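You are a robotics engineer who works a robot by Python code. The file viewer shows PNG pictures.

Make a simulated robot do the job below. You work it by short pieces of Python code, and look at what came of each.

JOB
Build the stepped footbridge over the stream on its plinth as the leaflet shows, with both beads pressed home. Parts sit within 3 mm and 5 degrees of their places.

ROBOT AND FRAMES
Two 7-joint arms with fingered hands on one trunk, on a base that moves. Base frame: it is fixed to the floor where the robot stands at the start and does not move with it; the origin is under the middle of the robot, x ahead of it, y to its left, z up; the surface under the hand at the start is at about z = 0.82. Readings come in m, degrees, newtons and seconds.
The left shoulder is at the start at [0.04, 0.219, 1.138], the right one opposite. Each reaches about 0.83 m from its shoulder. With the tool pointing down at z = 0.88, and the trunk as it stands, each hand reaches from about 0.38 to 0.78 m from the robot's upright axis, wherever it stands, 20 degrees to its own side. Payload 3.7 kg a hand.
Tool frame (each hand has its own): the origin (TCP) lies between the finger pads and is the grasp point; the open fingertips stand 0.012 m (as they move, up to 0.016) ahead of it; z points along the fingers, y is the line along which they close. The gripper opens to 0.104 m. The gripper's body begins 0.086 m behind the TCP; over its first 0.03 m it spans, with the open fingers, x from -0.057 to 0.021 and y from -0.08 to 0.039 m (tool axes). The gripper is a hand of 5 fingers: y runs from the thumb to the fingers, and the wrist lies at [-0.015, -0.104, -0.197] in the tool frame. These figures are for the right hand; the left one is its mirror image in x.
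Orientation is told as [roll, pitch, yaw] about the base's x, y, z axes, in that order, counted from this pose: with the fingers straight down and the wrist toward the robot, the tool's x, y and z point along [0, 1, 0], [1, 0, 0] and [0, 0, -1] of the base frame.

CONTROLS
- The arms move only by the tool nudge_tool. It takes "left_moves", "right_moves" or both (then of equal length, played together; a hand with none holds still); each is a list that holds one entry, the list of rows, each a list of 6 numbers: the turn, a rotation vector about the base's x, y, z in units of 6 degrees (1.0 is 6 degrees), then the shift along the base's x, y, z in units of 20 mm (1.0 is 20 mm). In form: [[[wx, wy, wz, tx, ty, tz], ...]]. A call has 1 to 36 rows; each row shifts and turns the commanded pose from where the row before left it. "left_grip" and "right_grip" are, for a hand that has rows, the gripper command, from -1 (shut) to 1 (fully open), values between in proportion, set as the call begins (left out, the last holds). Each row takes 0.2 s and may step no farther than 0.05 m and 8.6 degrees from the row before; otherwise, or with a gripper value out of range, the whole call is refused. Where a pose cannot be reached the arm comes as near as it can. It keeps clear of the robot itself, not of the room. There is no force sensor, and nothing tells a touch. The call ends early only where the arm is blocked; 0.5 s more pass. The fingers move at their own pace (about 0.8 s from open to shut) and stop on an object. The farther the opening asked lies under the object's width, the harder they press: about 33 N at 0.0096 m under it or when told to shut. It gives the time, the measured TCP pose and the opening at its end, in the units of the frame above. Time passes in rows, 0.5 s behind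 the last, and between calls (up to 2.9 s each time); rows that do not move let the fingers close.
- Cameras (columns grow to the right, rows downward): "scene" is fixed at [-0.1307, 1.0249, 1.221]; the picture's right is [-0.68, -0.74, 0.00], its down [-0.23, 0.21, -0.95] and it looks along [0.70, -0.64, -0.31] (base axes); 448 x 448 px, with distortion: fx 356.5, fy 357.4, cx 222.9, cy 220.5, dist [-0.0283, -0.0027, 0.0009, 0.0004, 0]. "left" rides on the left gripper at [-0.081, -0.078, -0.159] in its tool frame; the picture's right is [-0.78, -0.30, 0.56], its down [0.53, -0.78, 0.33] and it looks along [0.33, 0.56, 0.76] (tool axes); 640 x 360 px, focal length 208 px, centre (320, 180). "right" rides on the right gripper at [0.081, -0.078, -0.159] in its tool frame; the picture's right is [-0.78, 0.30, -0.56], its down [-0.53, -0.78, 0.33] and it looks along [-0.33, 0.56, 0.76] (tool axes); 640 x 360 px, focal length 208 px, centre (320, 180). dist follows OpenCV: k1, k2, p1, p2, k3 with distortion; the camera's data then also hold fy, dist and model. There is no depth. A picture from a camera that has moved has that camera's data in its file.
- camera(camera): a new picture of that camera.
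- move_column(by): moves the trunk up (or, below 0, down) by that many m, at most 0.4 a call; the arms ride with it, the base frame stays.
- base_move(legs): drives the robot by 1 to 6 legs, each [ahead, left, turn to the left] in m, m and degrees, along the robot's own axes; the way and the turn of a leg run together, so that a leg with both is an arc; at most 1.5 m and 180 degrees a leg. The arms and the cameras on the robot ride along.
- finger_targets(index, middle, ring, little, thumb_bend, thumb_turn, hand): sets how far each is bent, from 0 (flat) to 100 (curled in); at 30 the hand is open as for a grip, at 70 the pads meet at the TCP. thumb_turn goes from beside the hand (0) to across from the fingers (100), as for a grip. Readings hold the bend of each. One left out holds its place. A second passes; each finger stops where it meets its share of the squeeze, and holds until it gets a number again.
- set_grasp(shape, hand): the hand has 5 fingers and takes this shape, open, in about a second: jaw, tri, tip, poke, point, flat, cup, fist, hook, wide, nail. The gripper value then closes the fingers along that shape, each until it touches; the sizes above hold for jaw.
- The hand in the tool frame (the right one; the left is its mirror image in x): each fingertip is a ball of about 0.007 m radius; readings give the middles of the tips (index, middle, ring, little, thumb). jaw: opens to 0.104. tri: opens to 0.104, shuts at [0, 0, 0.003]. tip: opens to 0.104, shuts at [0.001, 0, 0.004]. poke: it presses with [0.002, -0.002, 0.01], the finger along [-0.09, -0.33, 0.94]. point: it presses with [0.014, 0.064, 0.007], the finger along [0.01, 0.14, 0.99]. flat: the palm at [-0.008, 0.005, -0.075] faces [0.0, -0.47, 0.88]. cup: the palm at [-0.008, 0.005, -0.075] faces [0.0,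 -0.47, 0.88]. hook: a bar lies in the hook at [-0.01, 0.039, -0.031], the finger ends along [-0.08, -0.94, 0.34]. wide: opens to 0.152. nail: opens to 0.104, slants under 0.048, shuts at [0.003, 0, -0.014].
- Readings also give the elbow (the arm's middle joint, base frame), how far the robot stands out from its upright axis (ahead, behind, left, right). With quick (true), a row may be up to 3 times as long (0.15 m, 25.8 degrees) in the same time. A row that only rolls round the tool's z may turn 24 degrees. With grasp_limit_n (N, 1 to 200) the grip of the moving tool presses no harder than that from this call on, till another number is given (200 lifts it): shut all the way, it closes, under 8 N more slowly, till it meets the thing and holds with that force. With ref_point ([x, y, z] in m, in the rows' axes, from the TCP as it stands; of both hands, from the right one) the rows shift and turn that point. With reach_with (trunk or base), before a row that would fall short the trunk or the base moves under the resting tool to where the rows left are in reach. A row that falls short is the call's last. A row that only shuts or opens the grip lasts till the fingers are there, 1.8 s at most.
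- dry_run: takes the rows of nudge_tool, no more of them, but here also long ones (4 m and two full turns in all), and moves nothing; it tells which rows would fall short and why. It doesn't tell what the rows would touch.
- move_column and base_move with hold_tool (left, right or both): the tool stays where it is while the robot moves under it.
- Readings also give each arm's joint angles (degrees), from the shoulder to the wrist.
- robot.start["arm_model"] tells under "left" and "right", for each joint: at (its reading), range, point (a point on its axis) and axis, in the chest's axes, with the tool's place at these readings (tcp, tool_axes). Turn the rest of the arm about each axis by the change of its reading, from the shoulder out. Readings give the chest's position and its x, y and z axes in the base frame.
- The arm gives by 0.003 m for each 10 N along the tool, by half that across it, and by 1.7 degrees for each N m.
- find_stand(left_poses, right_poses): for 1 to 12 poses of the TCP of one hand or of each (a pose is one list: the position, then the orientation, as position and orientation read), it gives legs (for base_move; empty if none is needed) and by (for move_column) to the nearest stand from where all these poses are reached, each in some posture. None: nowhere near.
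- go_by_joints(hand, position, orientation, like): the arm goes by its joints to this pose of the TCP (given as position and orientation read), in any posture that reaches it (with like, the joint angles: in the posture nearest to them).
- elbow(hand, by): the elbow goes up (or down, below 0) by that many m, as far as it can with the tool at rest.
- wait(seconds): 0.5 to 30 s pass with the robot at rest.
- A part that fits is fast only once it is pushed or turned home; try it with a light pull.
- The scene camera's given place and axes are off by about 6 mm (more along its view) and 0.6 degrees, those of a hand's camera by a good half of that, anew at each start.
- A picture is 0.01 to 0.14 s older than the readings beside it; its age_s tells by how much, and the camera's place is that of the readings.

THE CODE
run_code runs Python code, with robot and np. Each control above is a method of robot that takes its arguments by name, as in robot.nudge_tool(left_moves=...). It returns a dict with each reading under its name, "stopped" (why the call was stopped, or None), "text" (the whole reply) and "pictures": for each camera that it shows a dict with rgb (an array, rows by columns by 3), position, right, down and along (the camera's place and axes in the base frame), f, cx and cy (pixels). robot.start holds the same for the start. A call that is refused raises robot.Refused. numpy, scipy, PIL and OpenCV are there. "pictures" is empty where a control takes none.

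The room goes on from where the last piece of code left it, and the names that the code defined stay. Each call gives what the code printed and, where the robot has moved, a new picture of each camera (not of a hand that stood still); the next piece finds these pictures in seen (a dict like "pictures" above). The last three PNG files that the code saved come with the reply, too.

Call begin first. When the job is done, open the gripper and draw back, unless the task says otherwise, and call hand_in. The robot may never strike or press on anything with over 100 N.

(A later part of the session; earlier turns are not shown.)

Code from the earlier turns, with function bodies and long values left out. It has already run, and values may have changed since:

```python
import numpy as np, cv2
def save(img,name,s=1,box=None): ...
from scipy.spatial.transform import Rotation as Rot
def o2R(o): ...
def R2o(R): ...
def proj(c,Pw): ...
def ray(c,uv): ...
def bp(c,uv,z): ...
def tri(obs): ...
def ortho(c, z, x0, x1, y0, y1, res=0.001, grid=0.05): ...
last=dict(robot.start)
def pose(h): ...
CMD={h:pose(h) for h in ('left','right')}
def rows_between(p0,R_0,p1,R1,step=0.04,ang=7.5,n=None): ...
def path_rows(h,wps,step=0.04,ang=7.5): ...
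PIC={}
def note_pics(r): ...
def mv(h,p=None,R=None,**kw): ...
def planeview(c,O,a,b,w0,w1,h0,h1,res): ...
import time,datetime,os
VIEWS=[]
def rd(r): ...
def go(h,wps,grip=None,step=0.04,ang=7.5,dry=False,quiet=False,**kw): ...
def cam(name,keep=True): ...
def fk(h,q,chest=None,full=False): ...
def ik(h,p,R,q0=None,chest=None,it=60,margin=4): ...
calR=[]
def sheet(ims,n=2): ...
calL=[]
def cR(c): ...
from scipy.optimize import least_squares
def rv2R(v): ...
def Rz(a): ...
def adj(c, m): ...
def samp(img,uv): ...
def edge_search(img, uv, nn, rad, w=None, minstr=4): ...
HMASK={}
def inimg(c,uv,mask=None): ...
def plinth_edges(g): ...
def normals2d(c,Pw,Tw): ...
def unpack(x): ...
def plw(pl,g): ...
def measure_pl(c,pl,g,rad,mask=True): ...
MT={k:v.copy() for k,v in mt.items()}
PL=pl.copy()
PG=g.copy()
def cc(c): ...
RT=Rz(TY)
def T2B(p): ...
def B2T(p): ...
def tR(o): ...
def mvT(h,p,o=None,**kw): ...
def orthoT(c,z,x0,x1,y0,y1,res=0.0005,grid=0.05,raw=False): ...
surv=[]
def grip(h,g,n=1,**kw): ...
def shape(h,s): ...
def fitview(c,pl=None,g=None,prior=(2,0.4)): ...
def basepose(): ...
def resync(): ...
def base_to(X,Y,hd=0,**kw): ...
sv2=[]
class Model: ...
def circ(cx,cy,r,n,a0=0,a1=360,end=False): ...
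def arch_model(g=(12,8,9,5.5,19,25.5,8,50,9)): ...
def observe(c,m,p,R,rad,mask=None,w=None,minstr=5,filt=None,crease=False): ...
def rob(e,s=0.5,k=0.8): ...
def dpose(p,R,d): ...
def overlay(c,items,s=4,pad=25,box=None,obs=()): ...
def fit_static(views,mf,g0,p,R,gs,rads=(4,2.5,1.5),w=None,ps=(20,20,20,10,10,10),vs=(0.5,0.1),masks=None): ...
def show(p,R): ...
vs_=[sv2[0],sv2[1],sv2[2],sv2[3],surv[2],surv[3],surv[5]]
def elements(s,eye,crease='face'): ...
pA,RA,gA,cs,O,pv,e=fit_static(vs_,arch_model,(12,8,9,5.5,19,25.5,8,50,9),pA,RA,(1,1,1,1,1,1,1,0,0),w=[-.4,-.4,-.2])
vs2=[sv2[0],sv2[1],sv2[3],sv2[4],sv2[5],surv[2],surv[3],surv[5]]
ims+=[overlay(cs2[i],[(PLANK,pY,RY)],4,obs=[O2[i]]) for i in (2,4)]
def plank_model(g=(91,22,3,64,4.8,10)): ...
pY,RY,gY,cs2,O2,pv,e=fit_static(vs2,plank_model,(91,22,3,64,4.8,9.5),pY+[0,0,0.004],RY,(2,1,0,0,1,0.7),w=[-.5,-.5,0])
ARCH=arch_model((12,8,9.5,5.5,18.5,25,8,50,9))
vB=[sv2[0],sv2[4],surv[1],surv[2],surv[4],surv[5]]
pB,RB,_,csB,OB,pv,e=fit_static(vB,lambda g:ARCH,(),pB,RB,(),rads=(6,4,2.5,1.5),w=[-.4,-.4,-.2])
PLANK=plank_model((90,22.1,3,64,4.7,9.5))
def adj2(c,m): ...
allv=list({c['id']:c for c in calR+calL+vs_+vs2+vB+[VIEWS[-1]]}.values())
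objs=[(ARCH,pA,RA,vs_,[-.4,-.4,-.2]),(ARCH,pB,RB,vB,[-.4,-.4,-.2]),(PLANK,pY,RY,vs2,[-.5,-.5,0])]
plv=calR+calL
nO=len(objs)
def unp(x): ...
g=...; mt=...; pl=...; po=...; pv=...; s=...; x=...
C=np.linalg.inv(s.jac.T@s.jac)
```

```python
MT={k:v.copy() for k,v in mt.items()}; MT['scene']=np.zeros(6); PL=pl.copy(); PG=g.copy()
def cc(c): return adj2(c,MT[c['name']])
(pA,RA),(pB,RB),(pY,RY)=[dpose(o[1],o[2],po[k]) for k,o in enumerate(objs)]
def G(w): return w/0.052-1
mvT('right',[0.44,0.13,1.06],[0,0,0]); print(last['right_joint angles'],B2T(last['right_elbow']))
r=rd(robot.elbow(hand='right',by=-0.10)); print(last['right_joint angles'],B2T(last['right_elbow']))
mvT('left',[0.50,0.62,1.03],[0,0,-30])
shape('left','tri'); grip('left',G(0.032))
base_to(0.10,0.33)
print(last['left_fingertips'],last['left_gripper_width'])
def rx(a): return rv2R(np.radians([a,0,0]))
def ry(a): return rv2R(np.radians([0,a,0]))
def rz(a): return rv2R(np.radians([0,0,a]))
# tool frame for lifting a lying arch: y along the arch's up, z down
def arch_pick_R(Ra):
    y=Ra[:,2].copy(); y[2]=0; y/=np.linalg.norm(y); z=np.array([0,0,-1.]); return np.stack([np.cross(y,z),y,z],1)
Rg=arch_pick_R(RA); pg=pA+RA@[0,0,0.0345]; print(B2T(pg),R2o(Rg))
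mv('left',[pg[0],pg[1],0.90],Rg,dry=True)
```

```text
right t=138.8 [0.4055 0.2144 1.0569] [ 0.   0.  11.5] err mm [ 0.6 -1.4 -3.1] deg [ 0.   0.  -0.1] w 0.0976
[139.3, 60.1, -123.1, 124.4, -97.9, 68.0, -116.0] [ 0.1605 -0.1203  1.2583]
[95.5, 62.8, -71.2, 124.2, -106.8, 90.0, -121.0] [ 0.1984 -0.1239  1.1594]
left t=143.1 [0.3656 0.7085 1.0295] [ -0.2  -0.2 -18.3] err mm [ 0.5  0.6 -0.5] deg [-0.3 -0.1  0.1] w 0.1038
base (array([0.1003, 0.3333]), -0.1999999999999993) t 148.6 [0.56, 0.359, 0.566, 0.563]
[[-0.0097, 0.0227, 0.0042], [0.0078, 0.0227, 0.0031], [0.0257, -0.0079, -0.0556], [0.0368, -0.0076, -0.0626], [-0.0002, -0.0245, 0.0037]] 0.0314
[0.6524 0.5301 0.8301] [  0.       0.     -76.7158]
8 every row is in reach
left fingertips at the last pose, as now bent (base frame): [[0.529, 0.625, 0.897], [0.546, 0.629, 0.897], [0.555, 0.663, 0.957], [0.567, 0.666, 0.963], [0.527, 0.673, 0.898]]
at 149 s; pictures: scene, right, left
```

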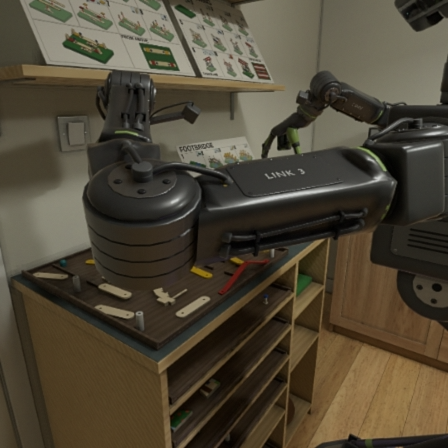

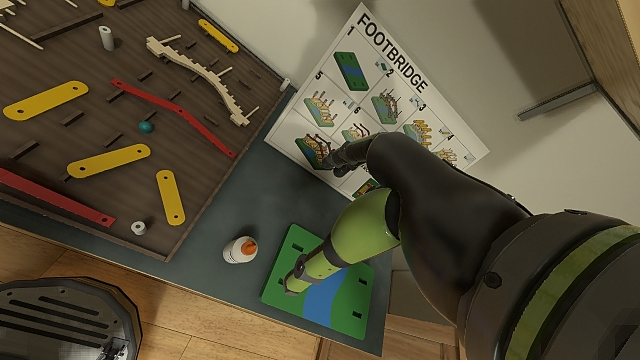

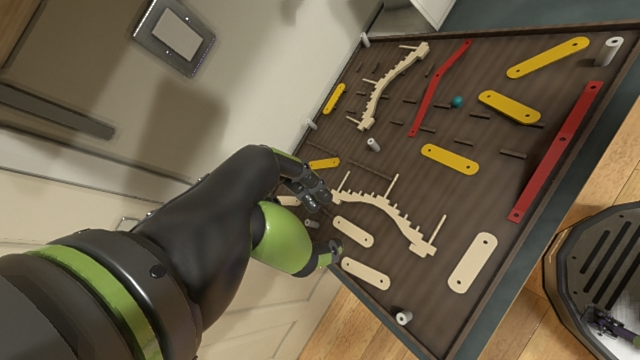

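```python
def orth(R): U,_,Vt=np.linalg.svd(R); return U@Vt
MN={}
for h in ('left','right'):
    vv=[c for c in VIEWS if c['name']==h]
    t=np.array([c['tcp'][1].T@(c['position']-c['tcp'][0]) for c in vv]); Rm=orth(sum(c['tcp'][1].T@cR(c) for c in vv))
    print(h,len(vv),np.median(t,0)*1000,t.mean(0)*1000,t.std(0)*1000,Rm.T.ravel()); MN[h]=(t.mean(0),Rm)
tm=(MN['right'][0]+MN['left'][0]*[-1,1,1])/2; MN['right']=(tm,MN['right'][1]); MN['left']=(tm*[-1,1,1],MN['left'][1])
def ctool(c,corrected=None):
    # tool pose that goes with the (possibly refined) camera pose
    h=c['name']; t,Rm=MN[h]
    if corrected is None: Rc_=orth(cR(c)); pc=c['position']
    else:
        m=MT[h]; Rc_=cR(corrected)@rv2R(np.radians(m[3:6])).T; pc=corrected['position']-Rc_@(m[:3]*1e-3)
    R=Rc_@Rm.T; return pc-R@t,R
BODY=np.array([(366,150),(372,135),(390,129),(408,131),(450,154),(530,207),(600,208),(640,218),(640,360),(455,360),(452,325),(418,292),(397,250),(385,215),(380,190),(368,175)])
def hand_spheres(h,tips):
    tips=np.array(tips); sg=1 if h=='right' else -1; out=[]
    def chain(pts,rs):
        for i in range(len(pts)-1):
            for t in np.linspace(0,1,7): out.append(np.r_[(1-t)*np.array(pts[i])+t*np.array(pts[i+1]),(1-t)*rs[i]+t*rs[i+1]])
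    for i in range(4):
        t=tips[i]; kn=np.array([sg*(0.009-0.019*i),0.024,-0.088])
        if t[2]>-0.03: chain([t,t+[0,0.002,-0.018],[(t[0]+kn[0])/2,0.5*t[1]+0.022,-0.042],kn],[0.0075,0.009,0.010,0.012])
        else: chain([t,t+[0,0.018,0.008],t+[0,0.04,0.0],kn],[0.008,0.009,0.010,0.012])
    t=tips[4]; chain([t,t+[0,-0.003,-0.02],[0,0.6*t[1]-0.02,-0.048],[0,0.25*t[1]-0.026,-0.075],[0,-0.025,-0.095]],[0.0075,0.0095,0.011,0.019,0.02])
    return np.array(out)
def draw_spheres(m,c,Sp,p,R,pad=1.5):
    Pw=Sp[:,:3]@R.T+p; d=Pw-c['position']; dist=np.linalg.norm(d,axis=1)
    for q,dd,L,r_ in zip(Pw,d,dist,Sp[:,3]):
        if dd@c['along']<r_+0.01: continue
        a=np.cross(dd,[0.3,0.5,0.8]); a/=np.linalg.norm(a); b=np.cross(dd/L,a); an=np.linspace(0,2*np.pi,12,endpoint=False)
        uv=proj(c,q+(r_+pad*L/208)*(np.cos(an)[:,None]*a+np.sin(an)[:,None]*b))
        if np.abs(uv).max()<5000: cv2.fillConvexPoly(m,np.round(uv).astype(np.int32),1)
def ownmask(c):
    if 'mask' in c: return c['mask']
    h=c['name']; m=np.zeros((360,640),np.uint8); B=BODY.copy()
    if h=='left': B[:,0]=643-B[:,0]; B[:,1]+=12; B[B[:,0]<5,0]=0
    cv2.fillPoly(m,[B],1); draw_spheres(m,cc(c),hand_spheres(h,c['tips']),*ctool(c)); c['mask']=m; return m
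def cam(name,keep=True):
    r=robot.camera(camera=name); c=dict(r['pictures'][name]); c['name']=name
    if name!='scene':
        c['tcp']=pose(name); c['joints']=last[name+'_joint angles']; c['tips']=np.array(last[name+'_fingertips']); c['cmd']=CMD[name]
        o='left' if name=='right' else 'right'; c['other']=(o,pose(o),np.array(last[o+'_fingertips']))
    PIC[name]=c
    if keep: c['id']=len(VIEWS); VIEWS.append(c)
    return c
def showmask(c,m):
    im=c['rgb'].copy(); cs_,_=cv2.findContours(m,cv2.RETR_LIST,cv2.CHAIN_APPROX_NONE); cv2.drawContours(im,cs_,-1,(255,0,0),1); return im
def locate(c,m,p,R,ps=(10,10,0.5,0.3,0.3,5),rads=(5,3,1.5),w=None,mode='face',mask=None,filt=None):
    c0=cc(c); d=np.zeros(6); mk=ownmask(c) if mask is None else mask
    for rad in rads:
        o=observe(c0,m,*dpose(p,R,d),rad,mk,w,filt=filt,crease=mode)
        def res(d):
            pp,RR=dpose(p,R,d); return np.r_[rob(((proj(c0,o['P']@RR.T+pp)-o['uv'])*o['nn']).sum(1)),d/ps]
        s=least_squares(res,d); d=s.x
    pp,RR=dpose(p,R,d); o['e']=np.median(np.abs(s.fun[:-6]))*0.5; o['n']=len(o['P']); o['d']=d
    return pp,RR,o
def rel(a,b): return a[1].T@(b[0]-a[0]),a[1].T@b[1]
def comp(a,b): return a[0]+a[1]@b[0],a[1]@b[1]
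def inv(a): return -a[1].T@a[0],a[1].T
mv('left',[pg[0],pg[1],0.875],Rg)
c=cam('left'); W_C=[-.4,-.4,-.2]
p1,R1,o=locate(c,ARCH,pA,RA,ps=(10,10,2,0.3,0.3,5),w=W_C); print(show(p1,R1),o['e'],o['n'])
t=rel(ctool(c),(p1+R1@[0,0,0.0345],R1)); print(t[0]*1000,t[1])
save(showmask(c,ownmask(c)),'a.png',2); save(overlay(cc(c),[(ARCH,p1,R1)],4,obs=[o]),'b.png')
```

```text
left 13 [ -81.3191  -77.6025 -159.5486] [ -81.4721  -77.5417 -159.7711] [1.0745 0.9458 0.8414] [-0.7761 -0.2958  0.5569  0.5348 -0.7768  0.3327  0.3342  0.556   0.761 ]
right 29 [  81.4325  -78.7059 -159.1439] [  81.2026  -78.6986 -159.1408] [0.787  0.7455 0.998 ] [-0.7763  0.2954 -0.5569 -0.5343 -0.7772  0.3324 -0.3346  0.5556  0.7612]
left t=153.3 [0.531  0.6494 0.8774] [ -0.1   0.1 -76.7] err mm [-1.5 -1.1  2.4] deg [0.1 0.1 0. ] w 0.0314
(array([649.4, 566.1, 829.9]), array([89.9,  0. ,  1.7])) 0.16847745269933925 178
[-1.2586  0.2654 46.9902] [[ 1.     -0.0007 -0.0013]
 [ 0.0013 -0.0061  1.    ]
 [-0.0007 -1.     -0.0061]]
at 154 s; pictures: scene, left, a.png, b.png
```

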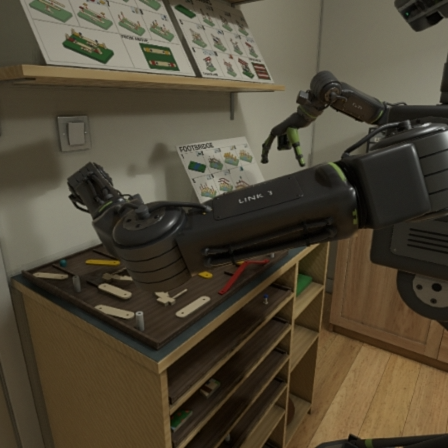

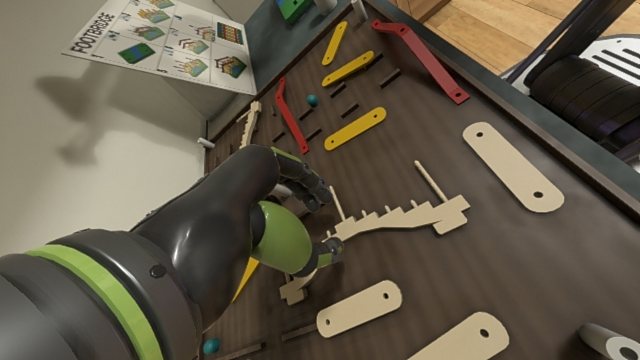

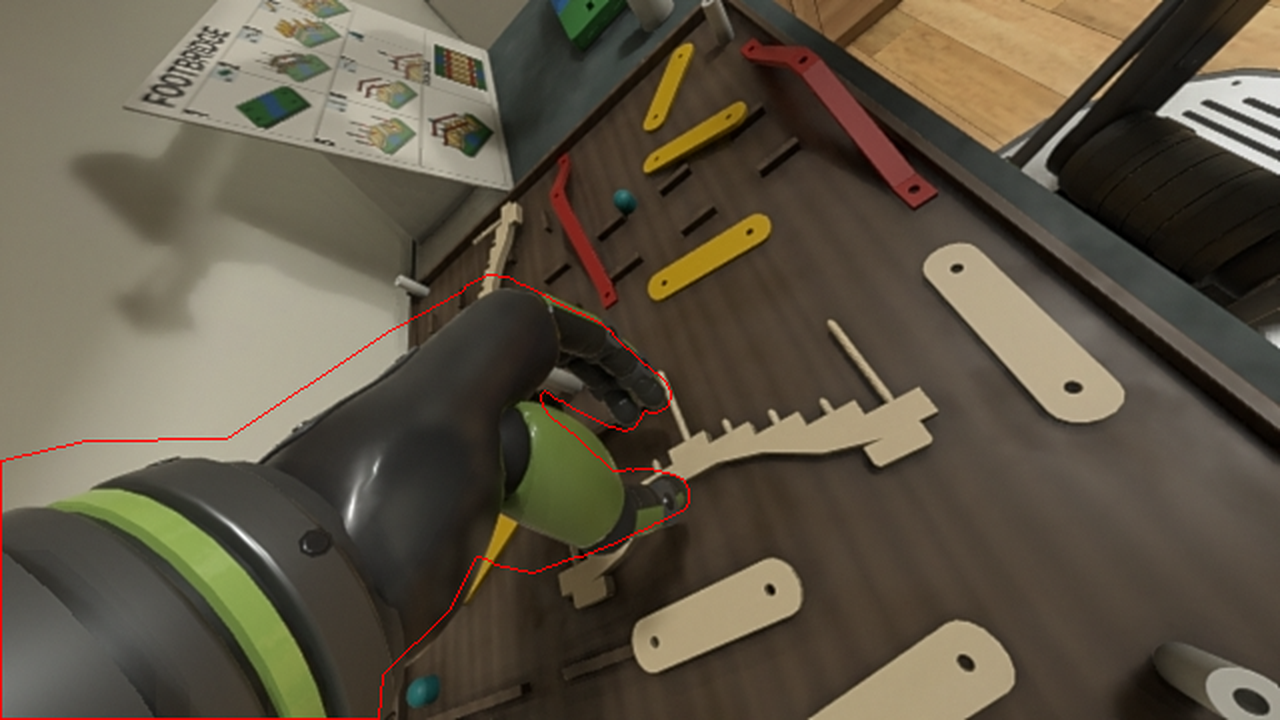

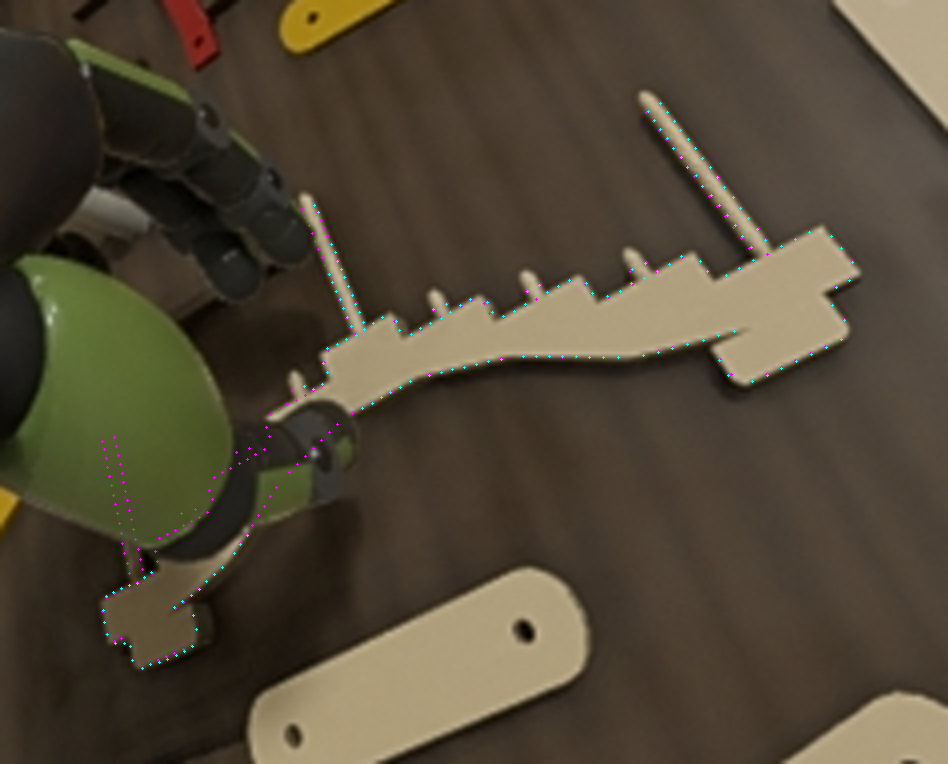

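```python
def tmove(h,d_mm,rot=None,**kw):
    p,R=CMD[h]; return mv(h,p+R@np.asarray(d_mm,float)*1e-3,R if rot is None else R@rv2R(np.radians(rot)),**kw)
tmove('left',[-0.3,1.1,35],step=0.015)
ims=[]
for k in range(5):
    c=cam('left'); p1,R1,o=locate(c,ARCH,p1,R1,ps=(3,3,1,0.3,0.3,2),w=W_C,rads=(3,1.5))
    t=rel(ctool(c),(p1+R1@[0,0,0.0345],R1)); print(k,'cmd z',round(CMD['left'][0][2],4),'read',pose('left')[0][2],round(ctool(c)[0][2],4),np.round(t[0]*1000,1),np.round(c['tips'][[0,1,4]]*1000,1).tolist())
    ims.append(cv2.resize(c['rgb'][160:280,270:400],None,fx=4,fy=4,interpolation=cv2.INTER_CUBIC))
    if k<4: tmove('left',[0,0,1.7],quiet=True)
save(sheet(ims,3),'a.png')
```

```text
left t=157.0 [0.5331 0.6491 0.8398] [ -0.2   0.1 -76.4] err mm [ 0.7 -0.2 -0.2] deg [0.1 0.2 0.3] w 0.0314
0 cmd z 0.84 read 0.8398 0.8403 [-1.7 -2.  10.9] [[-9.7, 22.7, 4.2], [7.8, 22.7, 3.1], [-0.2, -24.5, 3.7]]
1 cmd z 0.8383 read 0.8394 0.8396 [-1.4 -2.1  9.5] [[-9.7, 22.7, 4.2], [7.8, 22.7, 3.1], [-0.2, -24.5, 3.7]]
2 cmd z 0.8366 read 0.8376 0.8373 [-1.6 -2.8  8.7] [[-9.7, 22.7, 4.2], [7.8, 22.7, 3.1], [-0.2, -24.5, 3.7]]
3 cmd z 0.8349 read 0.8375 0.8371 [-1.5 -2.8  8.6] [[-9.7, 22.7, 4.2], [7.8, 22.7, 3.1], [-0.2, -24.5, 3.7]]
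4 cmd z 0.8332 read 0.8373 0.8392 [-1.5 -3.   9. ] [[-8.5, 23.2, 4.1], [7.8, 22.7, 3.1], [-0.2, -24.5, 3.7]]
at 163 s; pictures: scene, left, a.png
```

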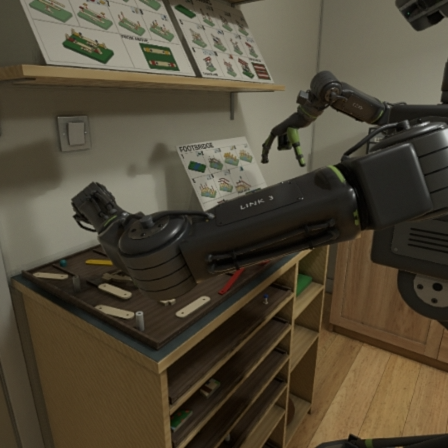

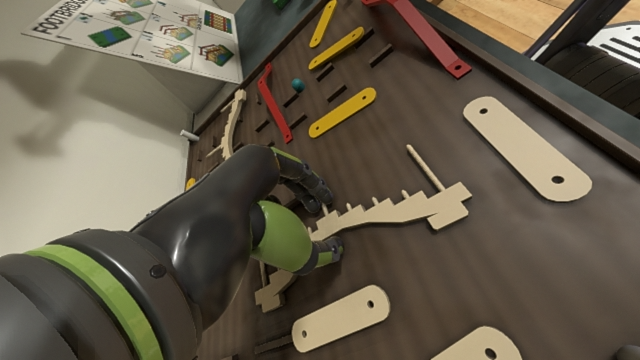

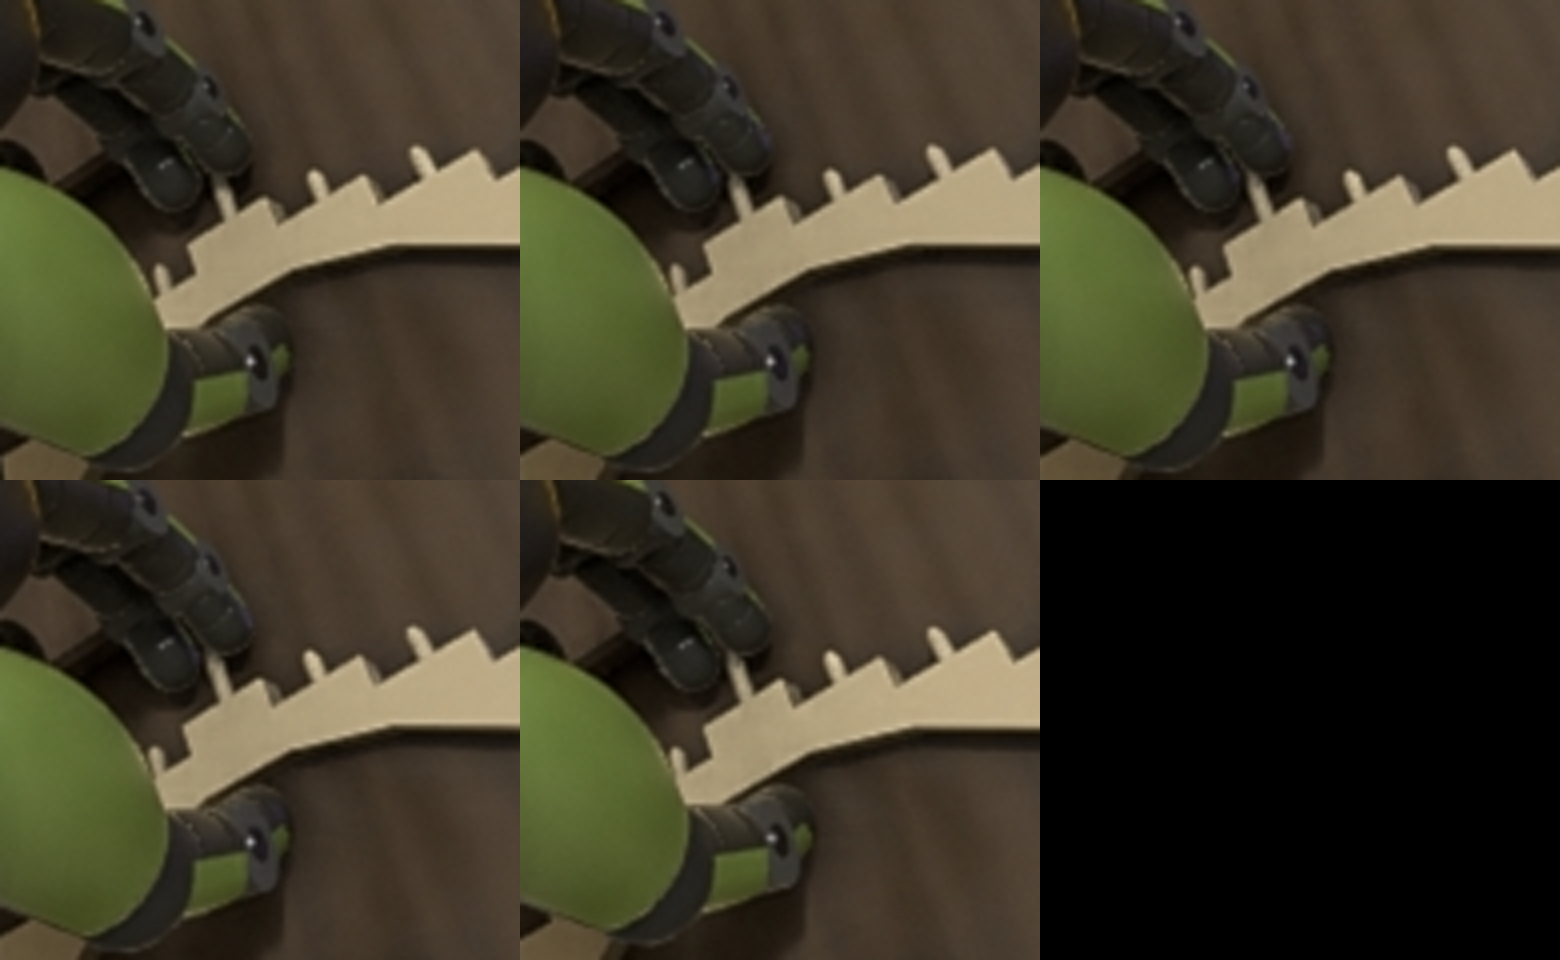

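```python
def tips(h): return np.round(np.array(last[h+'_fingertips'])[[0,1,4]]*1000,1).tolist()
def crop(c,box,s=4): 
    x0,y0,x1,y1=box; return cv2.resize(np.ascontiguousarray(c['rgb'][y0:y1,x0:x1]),None,fx=s,fy=s,interpolation=cv2.INTER_CUBIC)
tmove('left',[0,0,-5.5],quiet=True); tmove('left',[-0.5,-1.2,1.0])
r=grip('left',-1,n=4,grasp_limit_n=12); print(r['left_gripper_width'],tips('left'),pose('left')[0])
c=cam('left'); ims=[crop(c,(250,140,490,320),3)]
p1,R1,o=locate(c,ARCH,p1,R1,ps=(3,3,2,3,3,3),w=W_C,rads=(3,1.5)); t=rel(ctool(c),(p1+R1@[0,0,0.0345],R1)); print(np.round(t[0]*1000,1),t[1])
tmove('left',[0,0,-24],step=0.008); print(tips('left'))
c=cam('left'); ims.append(crop(c,(250,140,490,320),3))
h0=comp(ctool(c),(t[0]-t[1]@[0,0,0.0345],t[1]))
p1,R1,o=locate(c,ARCH,*h0,ps=(3,3,3,5,5,5),w=W_C,rads=(4,2.5,1.5)); t=rel(ctool(c),(p1+R1@[0,0,0.0345],R1)); print(np.round(t[0]*1000,1),t[1],o['e'])
save(sheet(ims),'a.png')
```

```text
left t=166.9 [0.5303 0.6494 0.8393] [ -0.1   0.  -76.5] err mm [-1.3 -1.   1.6] deg [-0.   0.1  0.2] w 0.0345
0.0124 [[-7.7, 8.0, 2.1], [8.9, 10.2, 2.2], [0.1, -9.8, 1.3]] [0.533  0.6497 0.8419]
[-0.3 -1.4 12.9] [[ 0.9999  0.0025 -0.0125]
 [ 0.0125 -0.0029  0.9999]
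 [ 0.0025 -1.     -0.0029]]
left t=171.3 [0.5305 0.6487 0.8618] [ -0.1   0.  -76.7] err mm [-1.1 -1.7  0.1] deg [-0.   0.1  0. ] w 0.0122
[[-7.0, 7.8, 2.1], [7.9, 11.1, 2.8], [0.0, -8.9, 0.4]]
[-0.3 -0.8 16.1] [[ 0.9965  0.0416 -0.0725]
 [ 0.0726 -0.002   0.9974]
 [ 0.0414 -0.9991 -0.005 ]] 0.2782333803993076
at 172 s; pictures: scene, left, a.png
```

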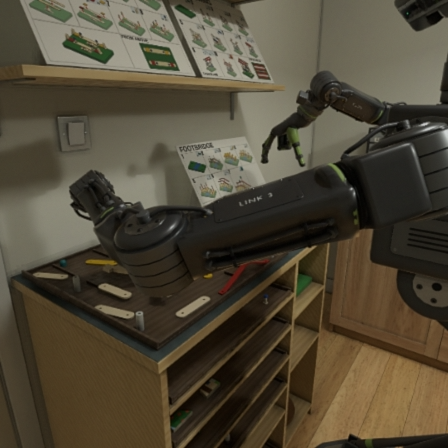

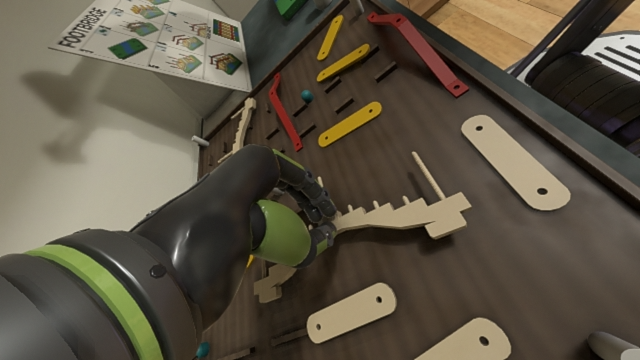

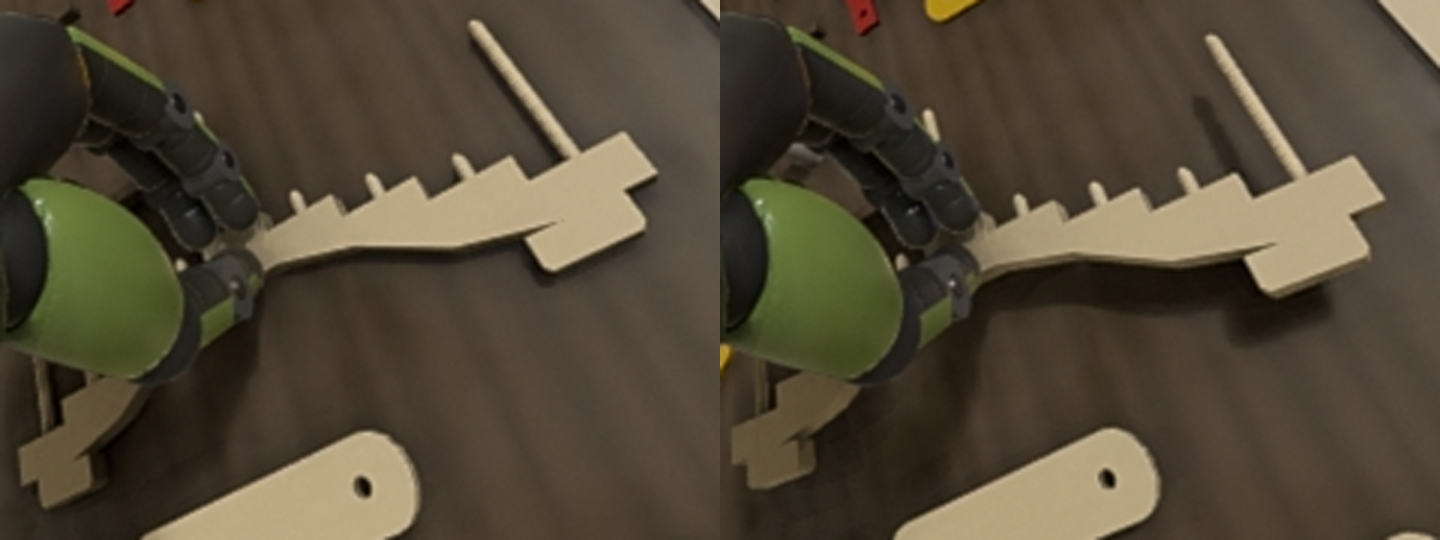

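```python
tmove('left',[0,0,12],step=0.006)
grip('right',G(0.02))
mvT('right',[0.62,0.33,0.93],[0,-20,35]); print(last['right_joint angles'])
c2=cam('right'); c=cam('left'); print(tips('left'),last['left_gripper_width'],last['left_bend'])
uv=proj(cc(c2),pose('left')[0]); print(uv)
u,v=uv.astype(int)
save(crop(c2,(max(u-70,0),max(v-70,0),u+70,v+50),8),'a.png'); save(crop(c,(280,170,400,270),9),'b.png')
```

```text
left t=174.7 [0.531  0.651  0.8505] [ -0.1   0.  -76.6] err mm [-0.6  0.6  0.8] deg [-0.   0.1  0.1] w 0.0122
right t=179.8 [0.5382 0.4512 0.9295] [ -0.4 -19.7  47. ] err mm [-2.8  3.3 -0.5] deg [-0.5 -0.1  0.3] w 0.0193
[74.3, 34.7, -82.5, 113.1, -146.3, 54.1, -124.9]
[[-7.0, 7.8, 2.1], [7.9, 11.1, 2.8], [0.0, -8.9, 0.4]] 0.0122 [71.0, 68.0, 100.0, 100.0, 65.0, 100.0]
[213.0735 115.8185]
at 180 s; pictures: scene, right, left, a.png, b.png
```

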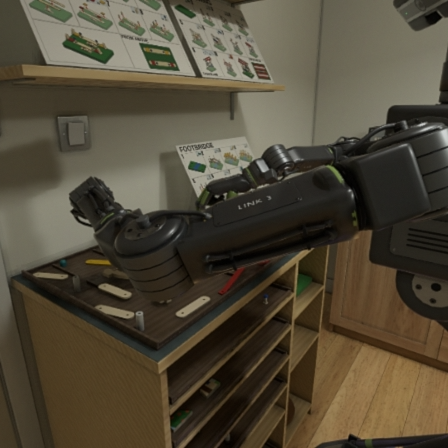

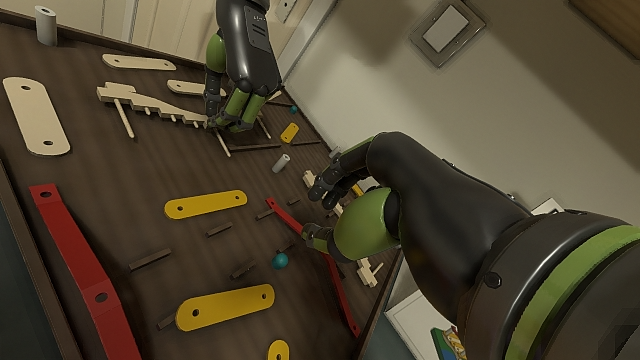

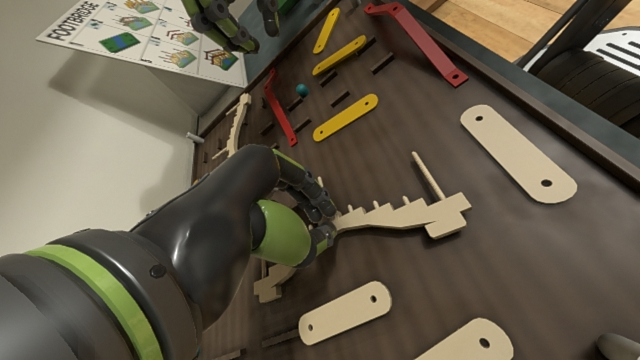

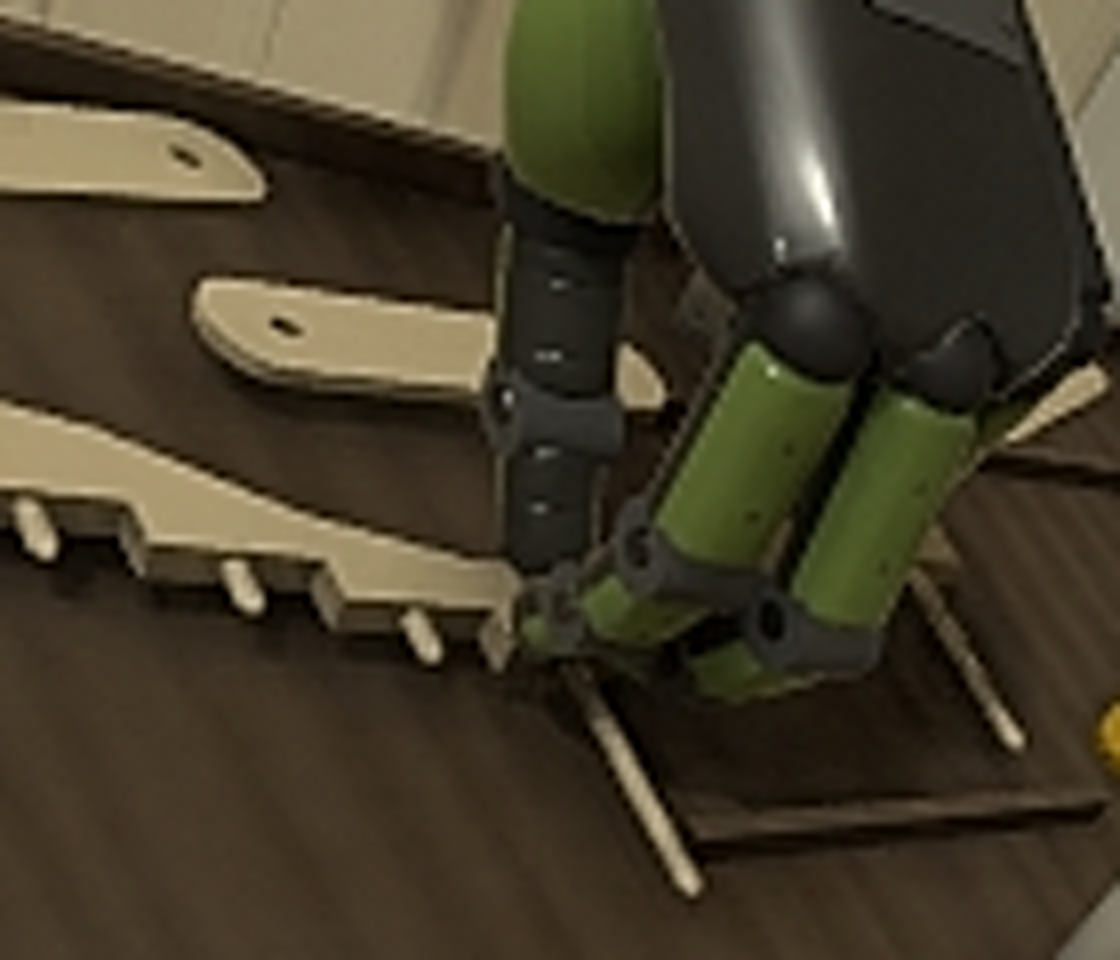

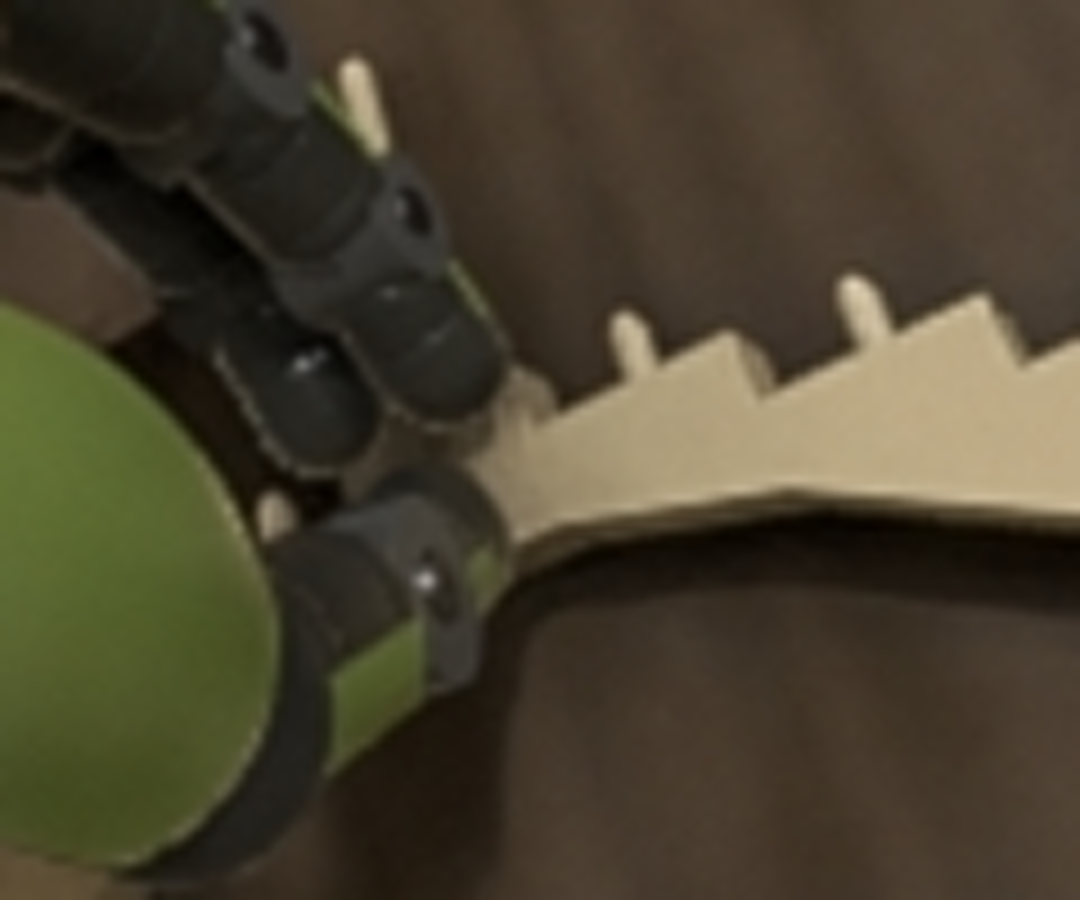

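```python
tmove('left',[0,0,5],step=0.003)
grip('left',G(0.032),n=3)
tmove('left',[0,0,-8],quiet=True)
c=cam('left'); c2=cam('right')
pA,RA,o=locate(c,ARCH,pA,RA,ps=(10,10,1,0.3,0.3,5),w=W_C); print(show(pA,RA),o['e'])
t=rel(ctool(c),(pA+RA@[0,0,0.0345],RA)); print(np.round(t[0]*1000,1),t[1],tips('left'))
ang=np.degrees(np.arctan2(t[1][1,0],t[1][0,0])); tp=np.array(tips('left'))
cx=(tp[0,0]+tp[1,0])/2; cy=((tp[0,1]+tp[1,1])/2+tp[2,1])/2; print(ang,cx,cy)
tmove('left',[t[0][0]*1000-cx,t[0][1]*1000-cy,t[0][2]*1000-8.7+2.5],rot=[0,0,ang],step=0.006)
c=cam('left'); c2=cam('right'); ims=[crop(c,(280,170,400,270),6),crop(c2,(150,70,270,170),6)]
p1,R1,o=locate(c,ARCH,pA,RA,ps=(3,3,2,0.3,0.3,3),w=W_C,rads=(3,1.5)); t=rel(ctool(c),(p1+R1@[0,0,0.0345],R1)); print(np.round(t[0]*1000,1),CMD['left'][0])
r=grip('left',-1,n=4,grasp_limit_n=6); print(r['left_gripper_width'],tips('left'),pose('left')[0],last['left_bend'])
c=cam('left'); c2=cam('right'); ims+=[crop(c,(280,170,400,270),6),crop(c2,(150,70,270,170),6)]
p1,R1,o=locate(c,ARCH,pA,RA,ps=(3,3,2,3,3,3),w=W_C,rads=(3,1.5)); t=rel(ctool(c),(p1+R1@[0,0,0.0345],R1)); print(np.round(t[0]*1000,1),t[1])
save(sheet(ims),'a.png')
```

```text
left t=180.6 [0.5306 0.6498 0.8466] [  0.    0.  -76.6] err mm [-1.  -0.6  1.9] deg [0.  0.  0.1] w 0.0122
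(array([652.5, 565.3, 832.8]), array([89.7, -0.1,  0.2])) 0.1579810863907889
[-0.6 -0.7 21.5] [[ 0.9996  0.0002 -0.0272]
 [ 0.0272 -0.0049  0.9996]
 [ 0.     -1.     -0.005 ]] [[-8.9, 22.7, 3.9], [8.8, 23.1, 3.8], [0.3, -24.8, 2.6]]
1.5575105555616613 -0.04999999999999982 -0.9500000000000011
left t=183.5 [0.5311 0.6509 0.8384] [ -0.1  -0.1 -78.1] err mm [-0.1  0.9  1. ] deg [-0.1  0.1  0.2] w 0.033
[-0.  -0.2  8.8] [0.5312 0.65   0.8374]
0.0162 [[-8.1, 13.6, 3.0], [7.9, 14.1, 4.1], [0.0, -15.5, 2.9]] [0.5312 0.6509 0.8383] [65.0, 65.0, 100.0, 100.0, 63.0, 100.0]
[-0.3 -0.3  8.7] [[ 1.     -0.0044  0.0012]
 [-0.0012 -0.017   0.9999]
 [-0.0044 -0.9998 -0.017 ]]
at 187 s; pictures: scene, left, a.png
```

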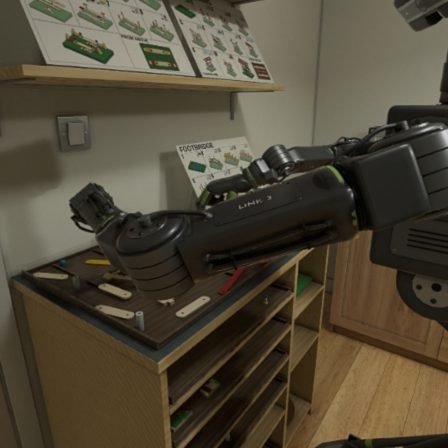

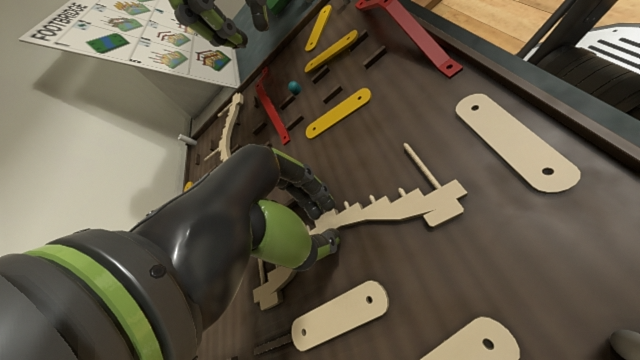

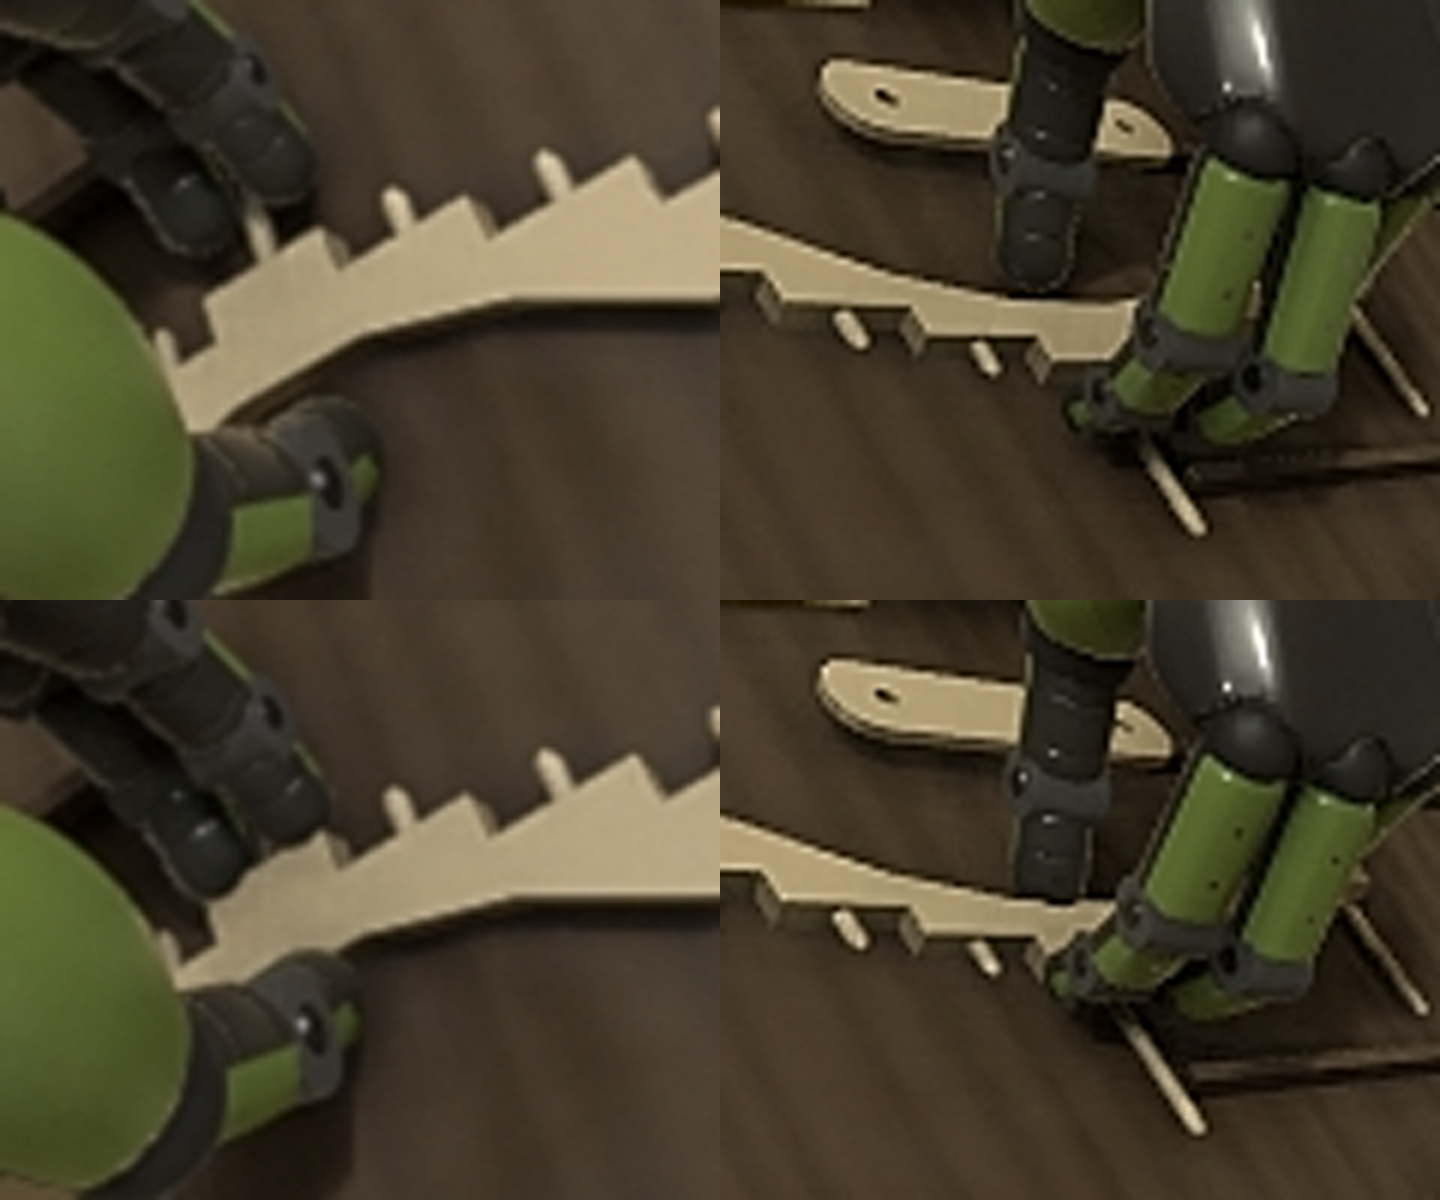

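```python
locate.__defaults__=((10,10,0.5,0.3,0.3,5),(5,4,3,2,1.5),None,'face',None,None)
HELD=rel(ctool(c),(p1,R1))
tmove('left',[0,0,-24],step=0.006); print(tips('left'))
def inhand(h,m,H,w=None,ps=(3,3,3,5,5,5),rads=(4,3,2,1.5),**kw):
    c=cam(h); p,R,o=locate(c,m,*comp(ctool(c),H),ps=ps,w=w,rads=rads,**kw); H2=rel(ctool(c),(p,R))
    print('in hand',np.round(H2[0]*1000,1),'shift',np.round((H2[0]-H[0])*1000,1),'rot',np.round(Rot.from_matrix(H2[1]@H[1].T).as_rotvec(degrees=True),1),'e %.2f n %d'%(o['e'],o['n']))
    return H2,c,(p,R),o
HELD,c,(p1,R1),o=inhand('left',ARCH,HELD,W_C)
rd(robot.wait(seconds=3))
HELD,c,(p1,R1),o=inhand('left',ARCH,HELD,W_C); print(tips('left'))
save(overlay(cc(c),[(ARCH,p1,R1)],4,obs=[o]),'a.png')
```

```text
left t=187.7 [0.529  0.649  0.8622] [ -0.1  -0.1 -78.1] err mm [-2.2 -1.   0.8] deg [-0.1  0.1  0.2] w 0.0162
[[-8.1, 13.6, 3.0], [7.9, 14.1, 4.1], [0.0, -15.5, 2.9]]
in hand [ -1.2 -34.7  10. ] shift [-0.8  0.   0.8] rot [-0.7 -1.7 -0.9] e 0.13 n 130
in hand [ -1.1 -34.8  10.2] shift [ 0.  -0.1  0.1] rot [-0.   0.1  0.1] e 0.17 n 132
[[-8.1, 13.6, 3.0], [8.6, 13.3, 4.2], [0.0, -15.5, 2.9]]
at 191 s; pictures: scene, left, a.png
```

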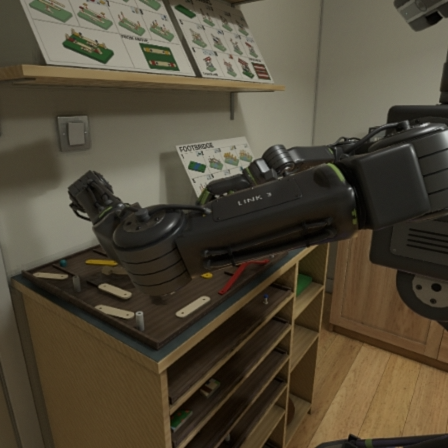

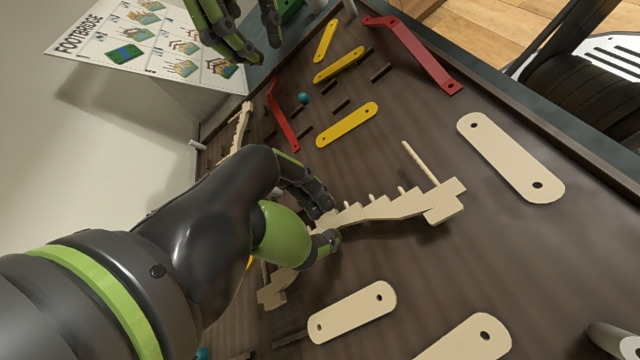

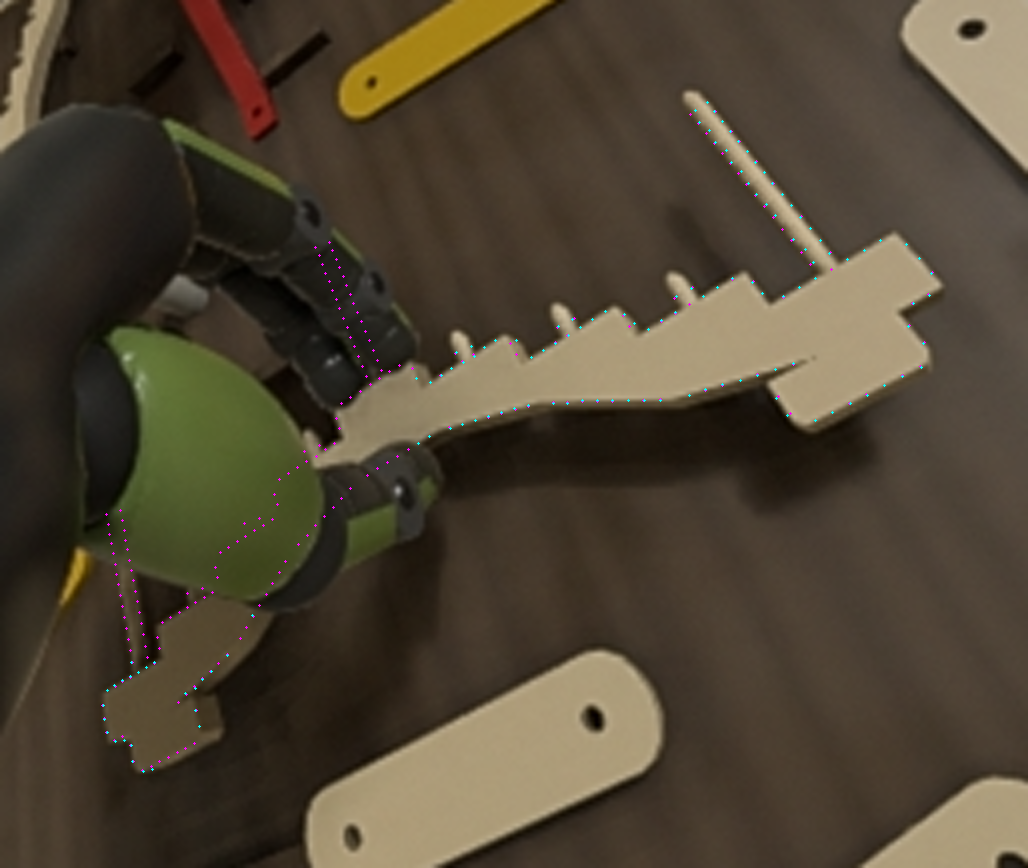

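```python
mvT('right',[0.56,0.16,1.08],[0,10,0]); print(last['right_joint angles'])
tmove('left',[0,0,-90],step=0.02)
wps=[(T2B([0.62,0.46,0.98]),tR([0,-10,0])),(T2B([0.62,0.40,0.98]),tR([0,-62,0]))]
go('left',wps,dry=True)
q=last['left_joint angles']
p0,R_=CMD['left']
for p,R in wps:
    q,e=ik('left',p,R,q); print(np.round(q),e,B2T(fk('left',q,full=True)[2][3]))
q,e=ik('right',T2B([0.63,0.35,0.97]),tR([0,28,0])); print(np.round(q),e,B2T(fk('right',q,full=True)[2][3]))
```

```text
right t=192.6 [0.5153 0.2707 1.0807] [ 0.3 10.  11.5] err mm [-1.1  1.4  0.7] deg [ 0.3  0.1 -0.2] w 0.0193
[100.1, 45.2, -72.0, 110.3, -99.2, 99.1, -117.6]
left t=194.0 [0.5306 0.6491 0.9528] [ -0.1  -0.1 -78.1] err mm [-0.6 -0.9  1.4] deg [-0.1  0.1  0.2] w 0.0
20 every row is in reach
left fingertips at the last pose, as now bent (base frame): [[0.533, 0.508, 0.984], [0.529, 0.525, 0.981], [0.468, 0.529, 1.002], [0.46, 0.538, 1.004], [0.527, 0.515, 0.976]]
[ 74.  41. -67. 118.  40. -90.  68.] 9.17208033546515e-05 [0.3874 0.7408 1.0764]
[ 58.  34. -90. 123. -41. -89.  91.] 5.008725244538906e-06 [0.3756 0.7074 0.9931]
[  92.    5.  -81.   63. -100.   94. -123.] 1.4213798563561373e-05 [0.4589 0.1007 1.1503]
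at 194 s; pictures: scene, right, left
```

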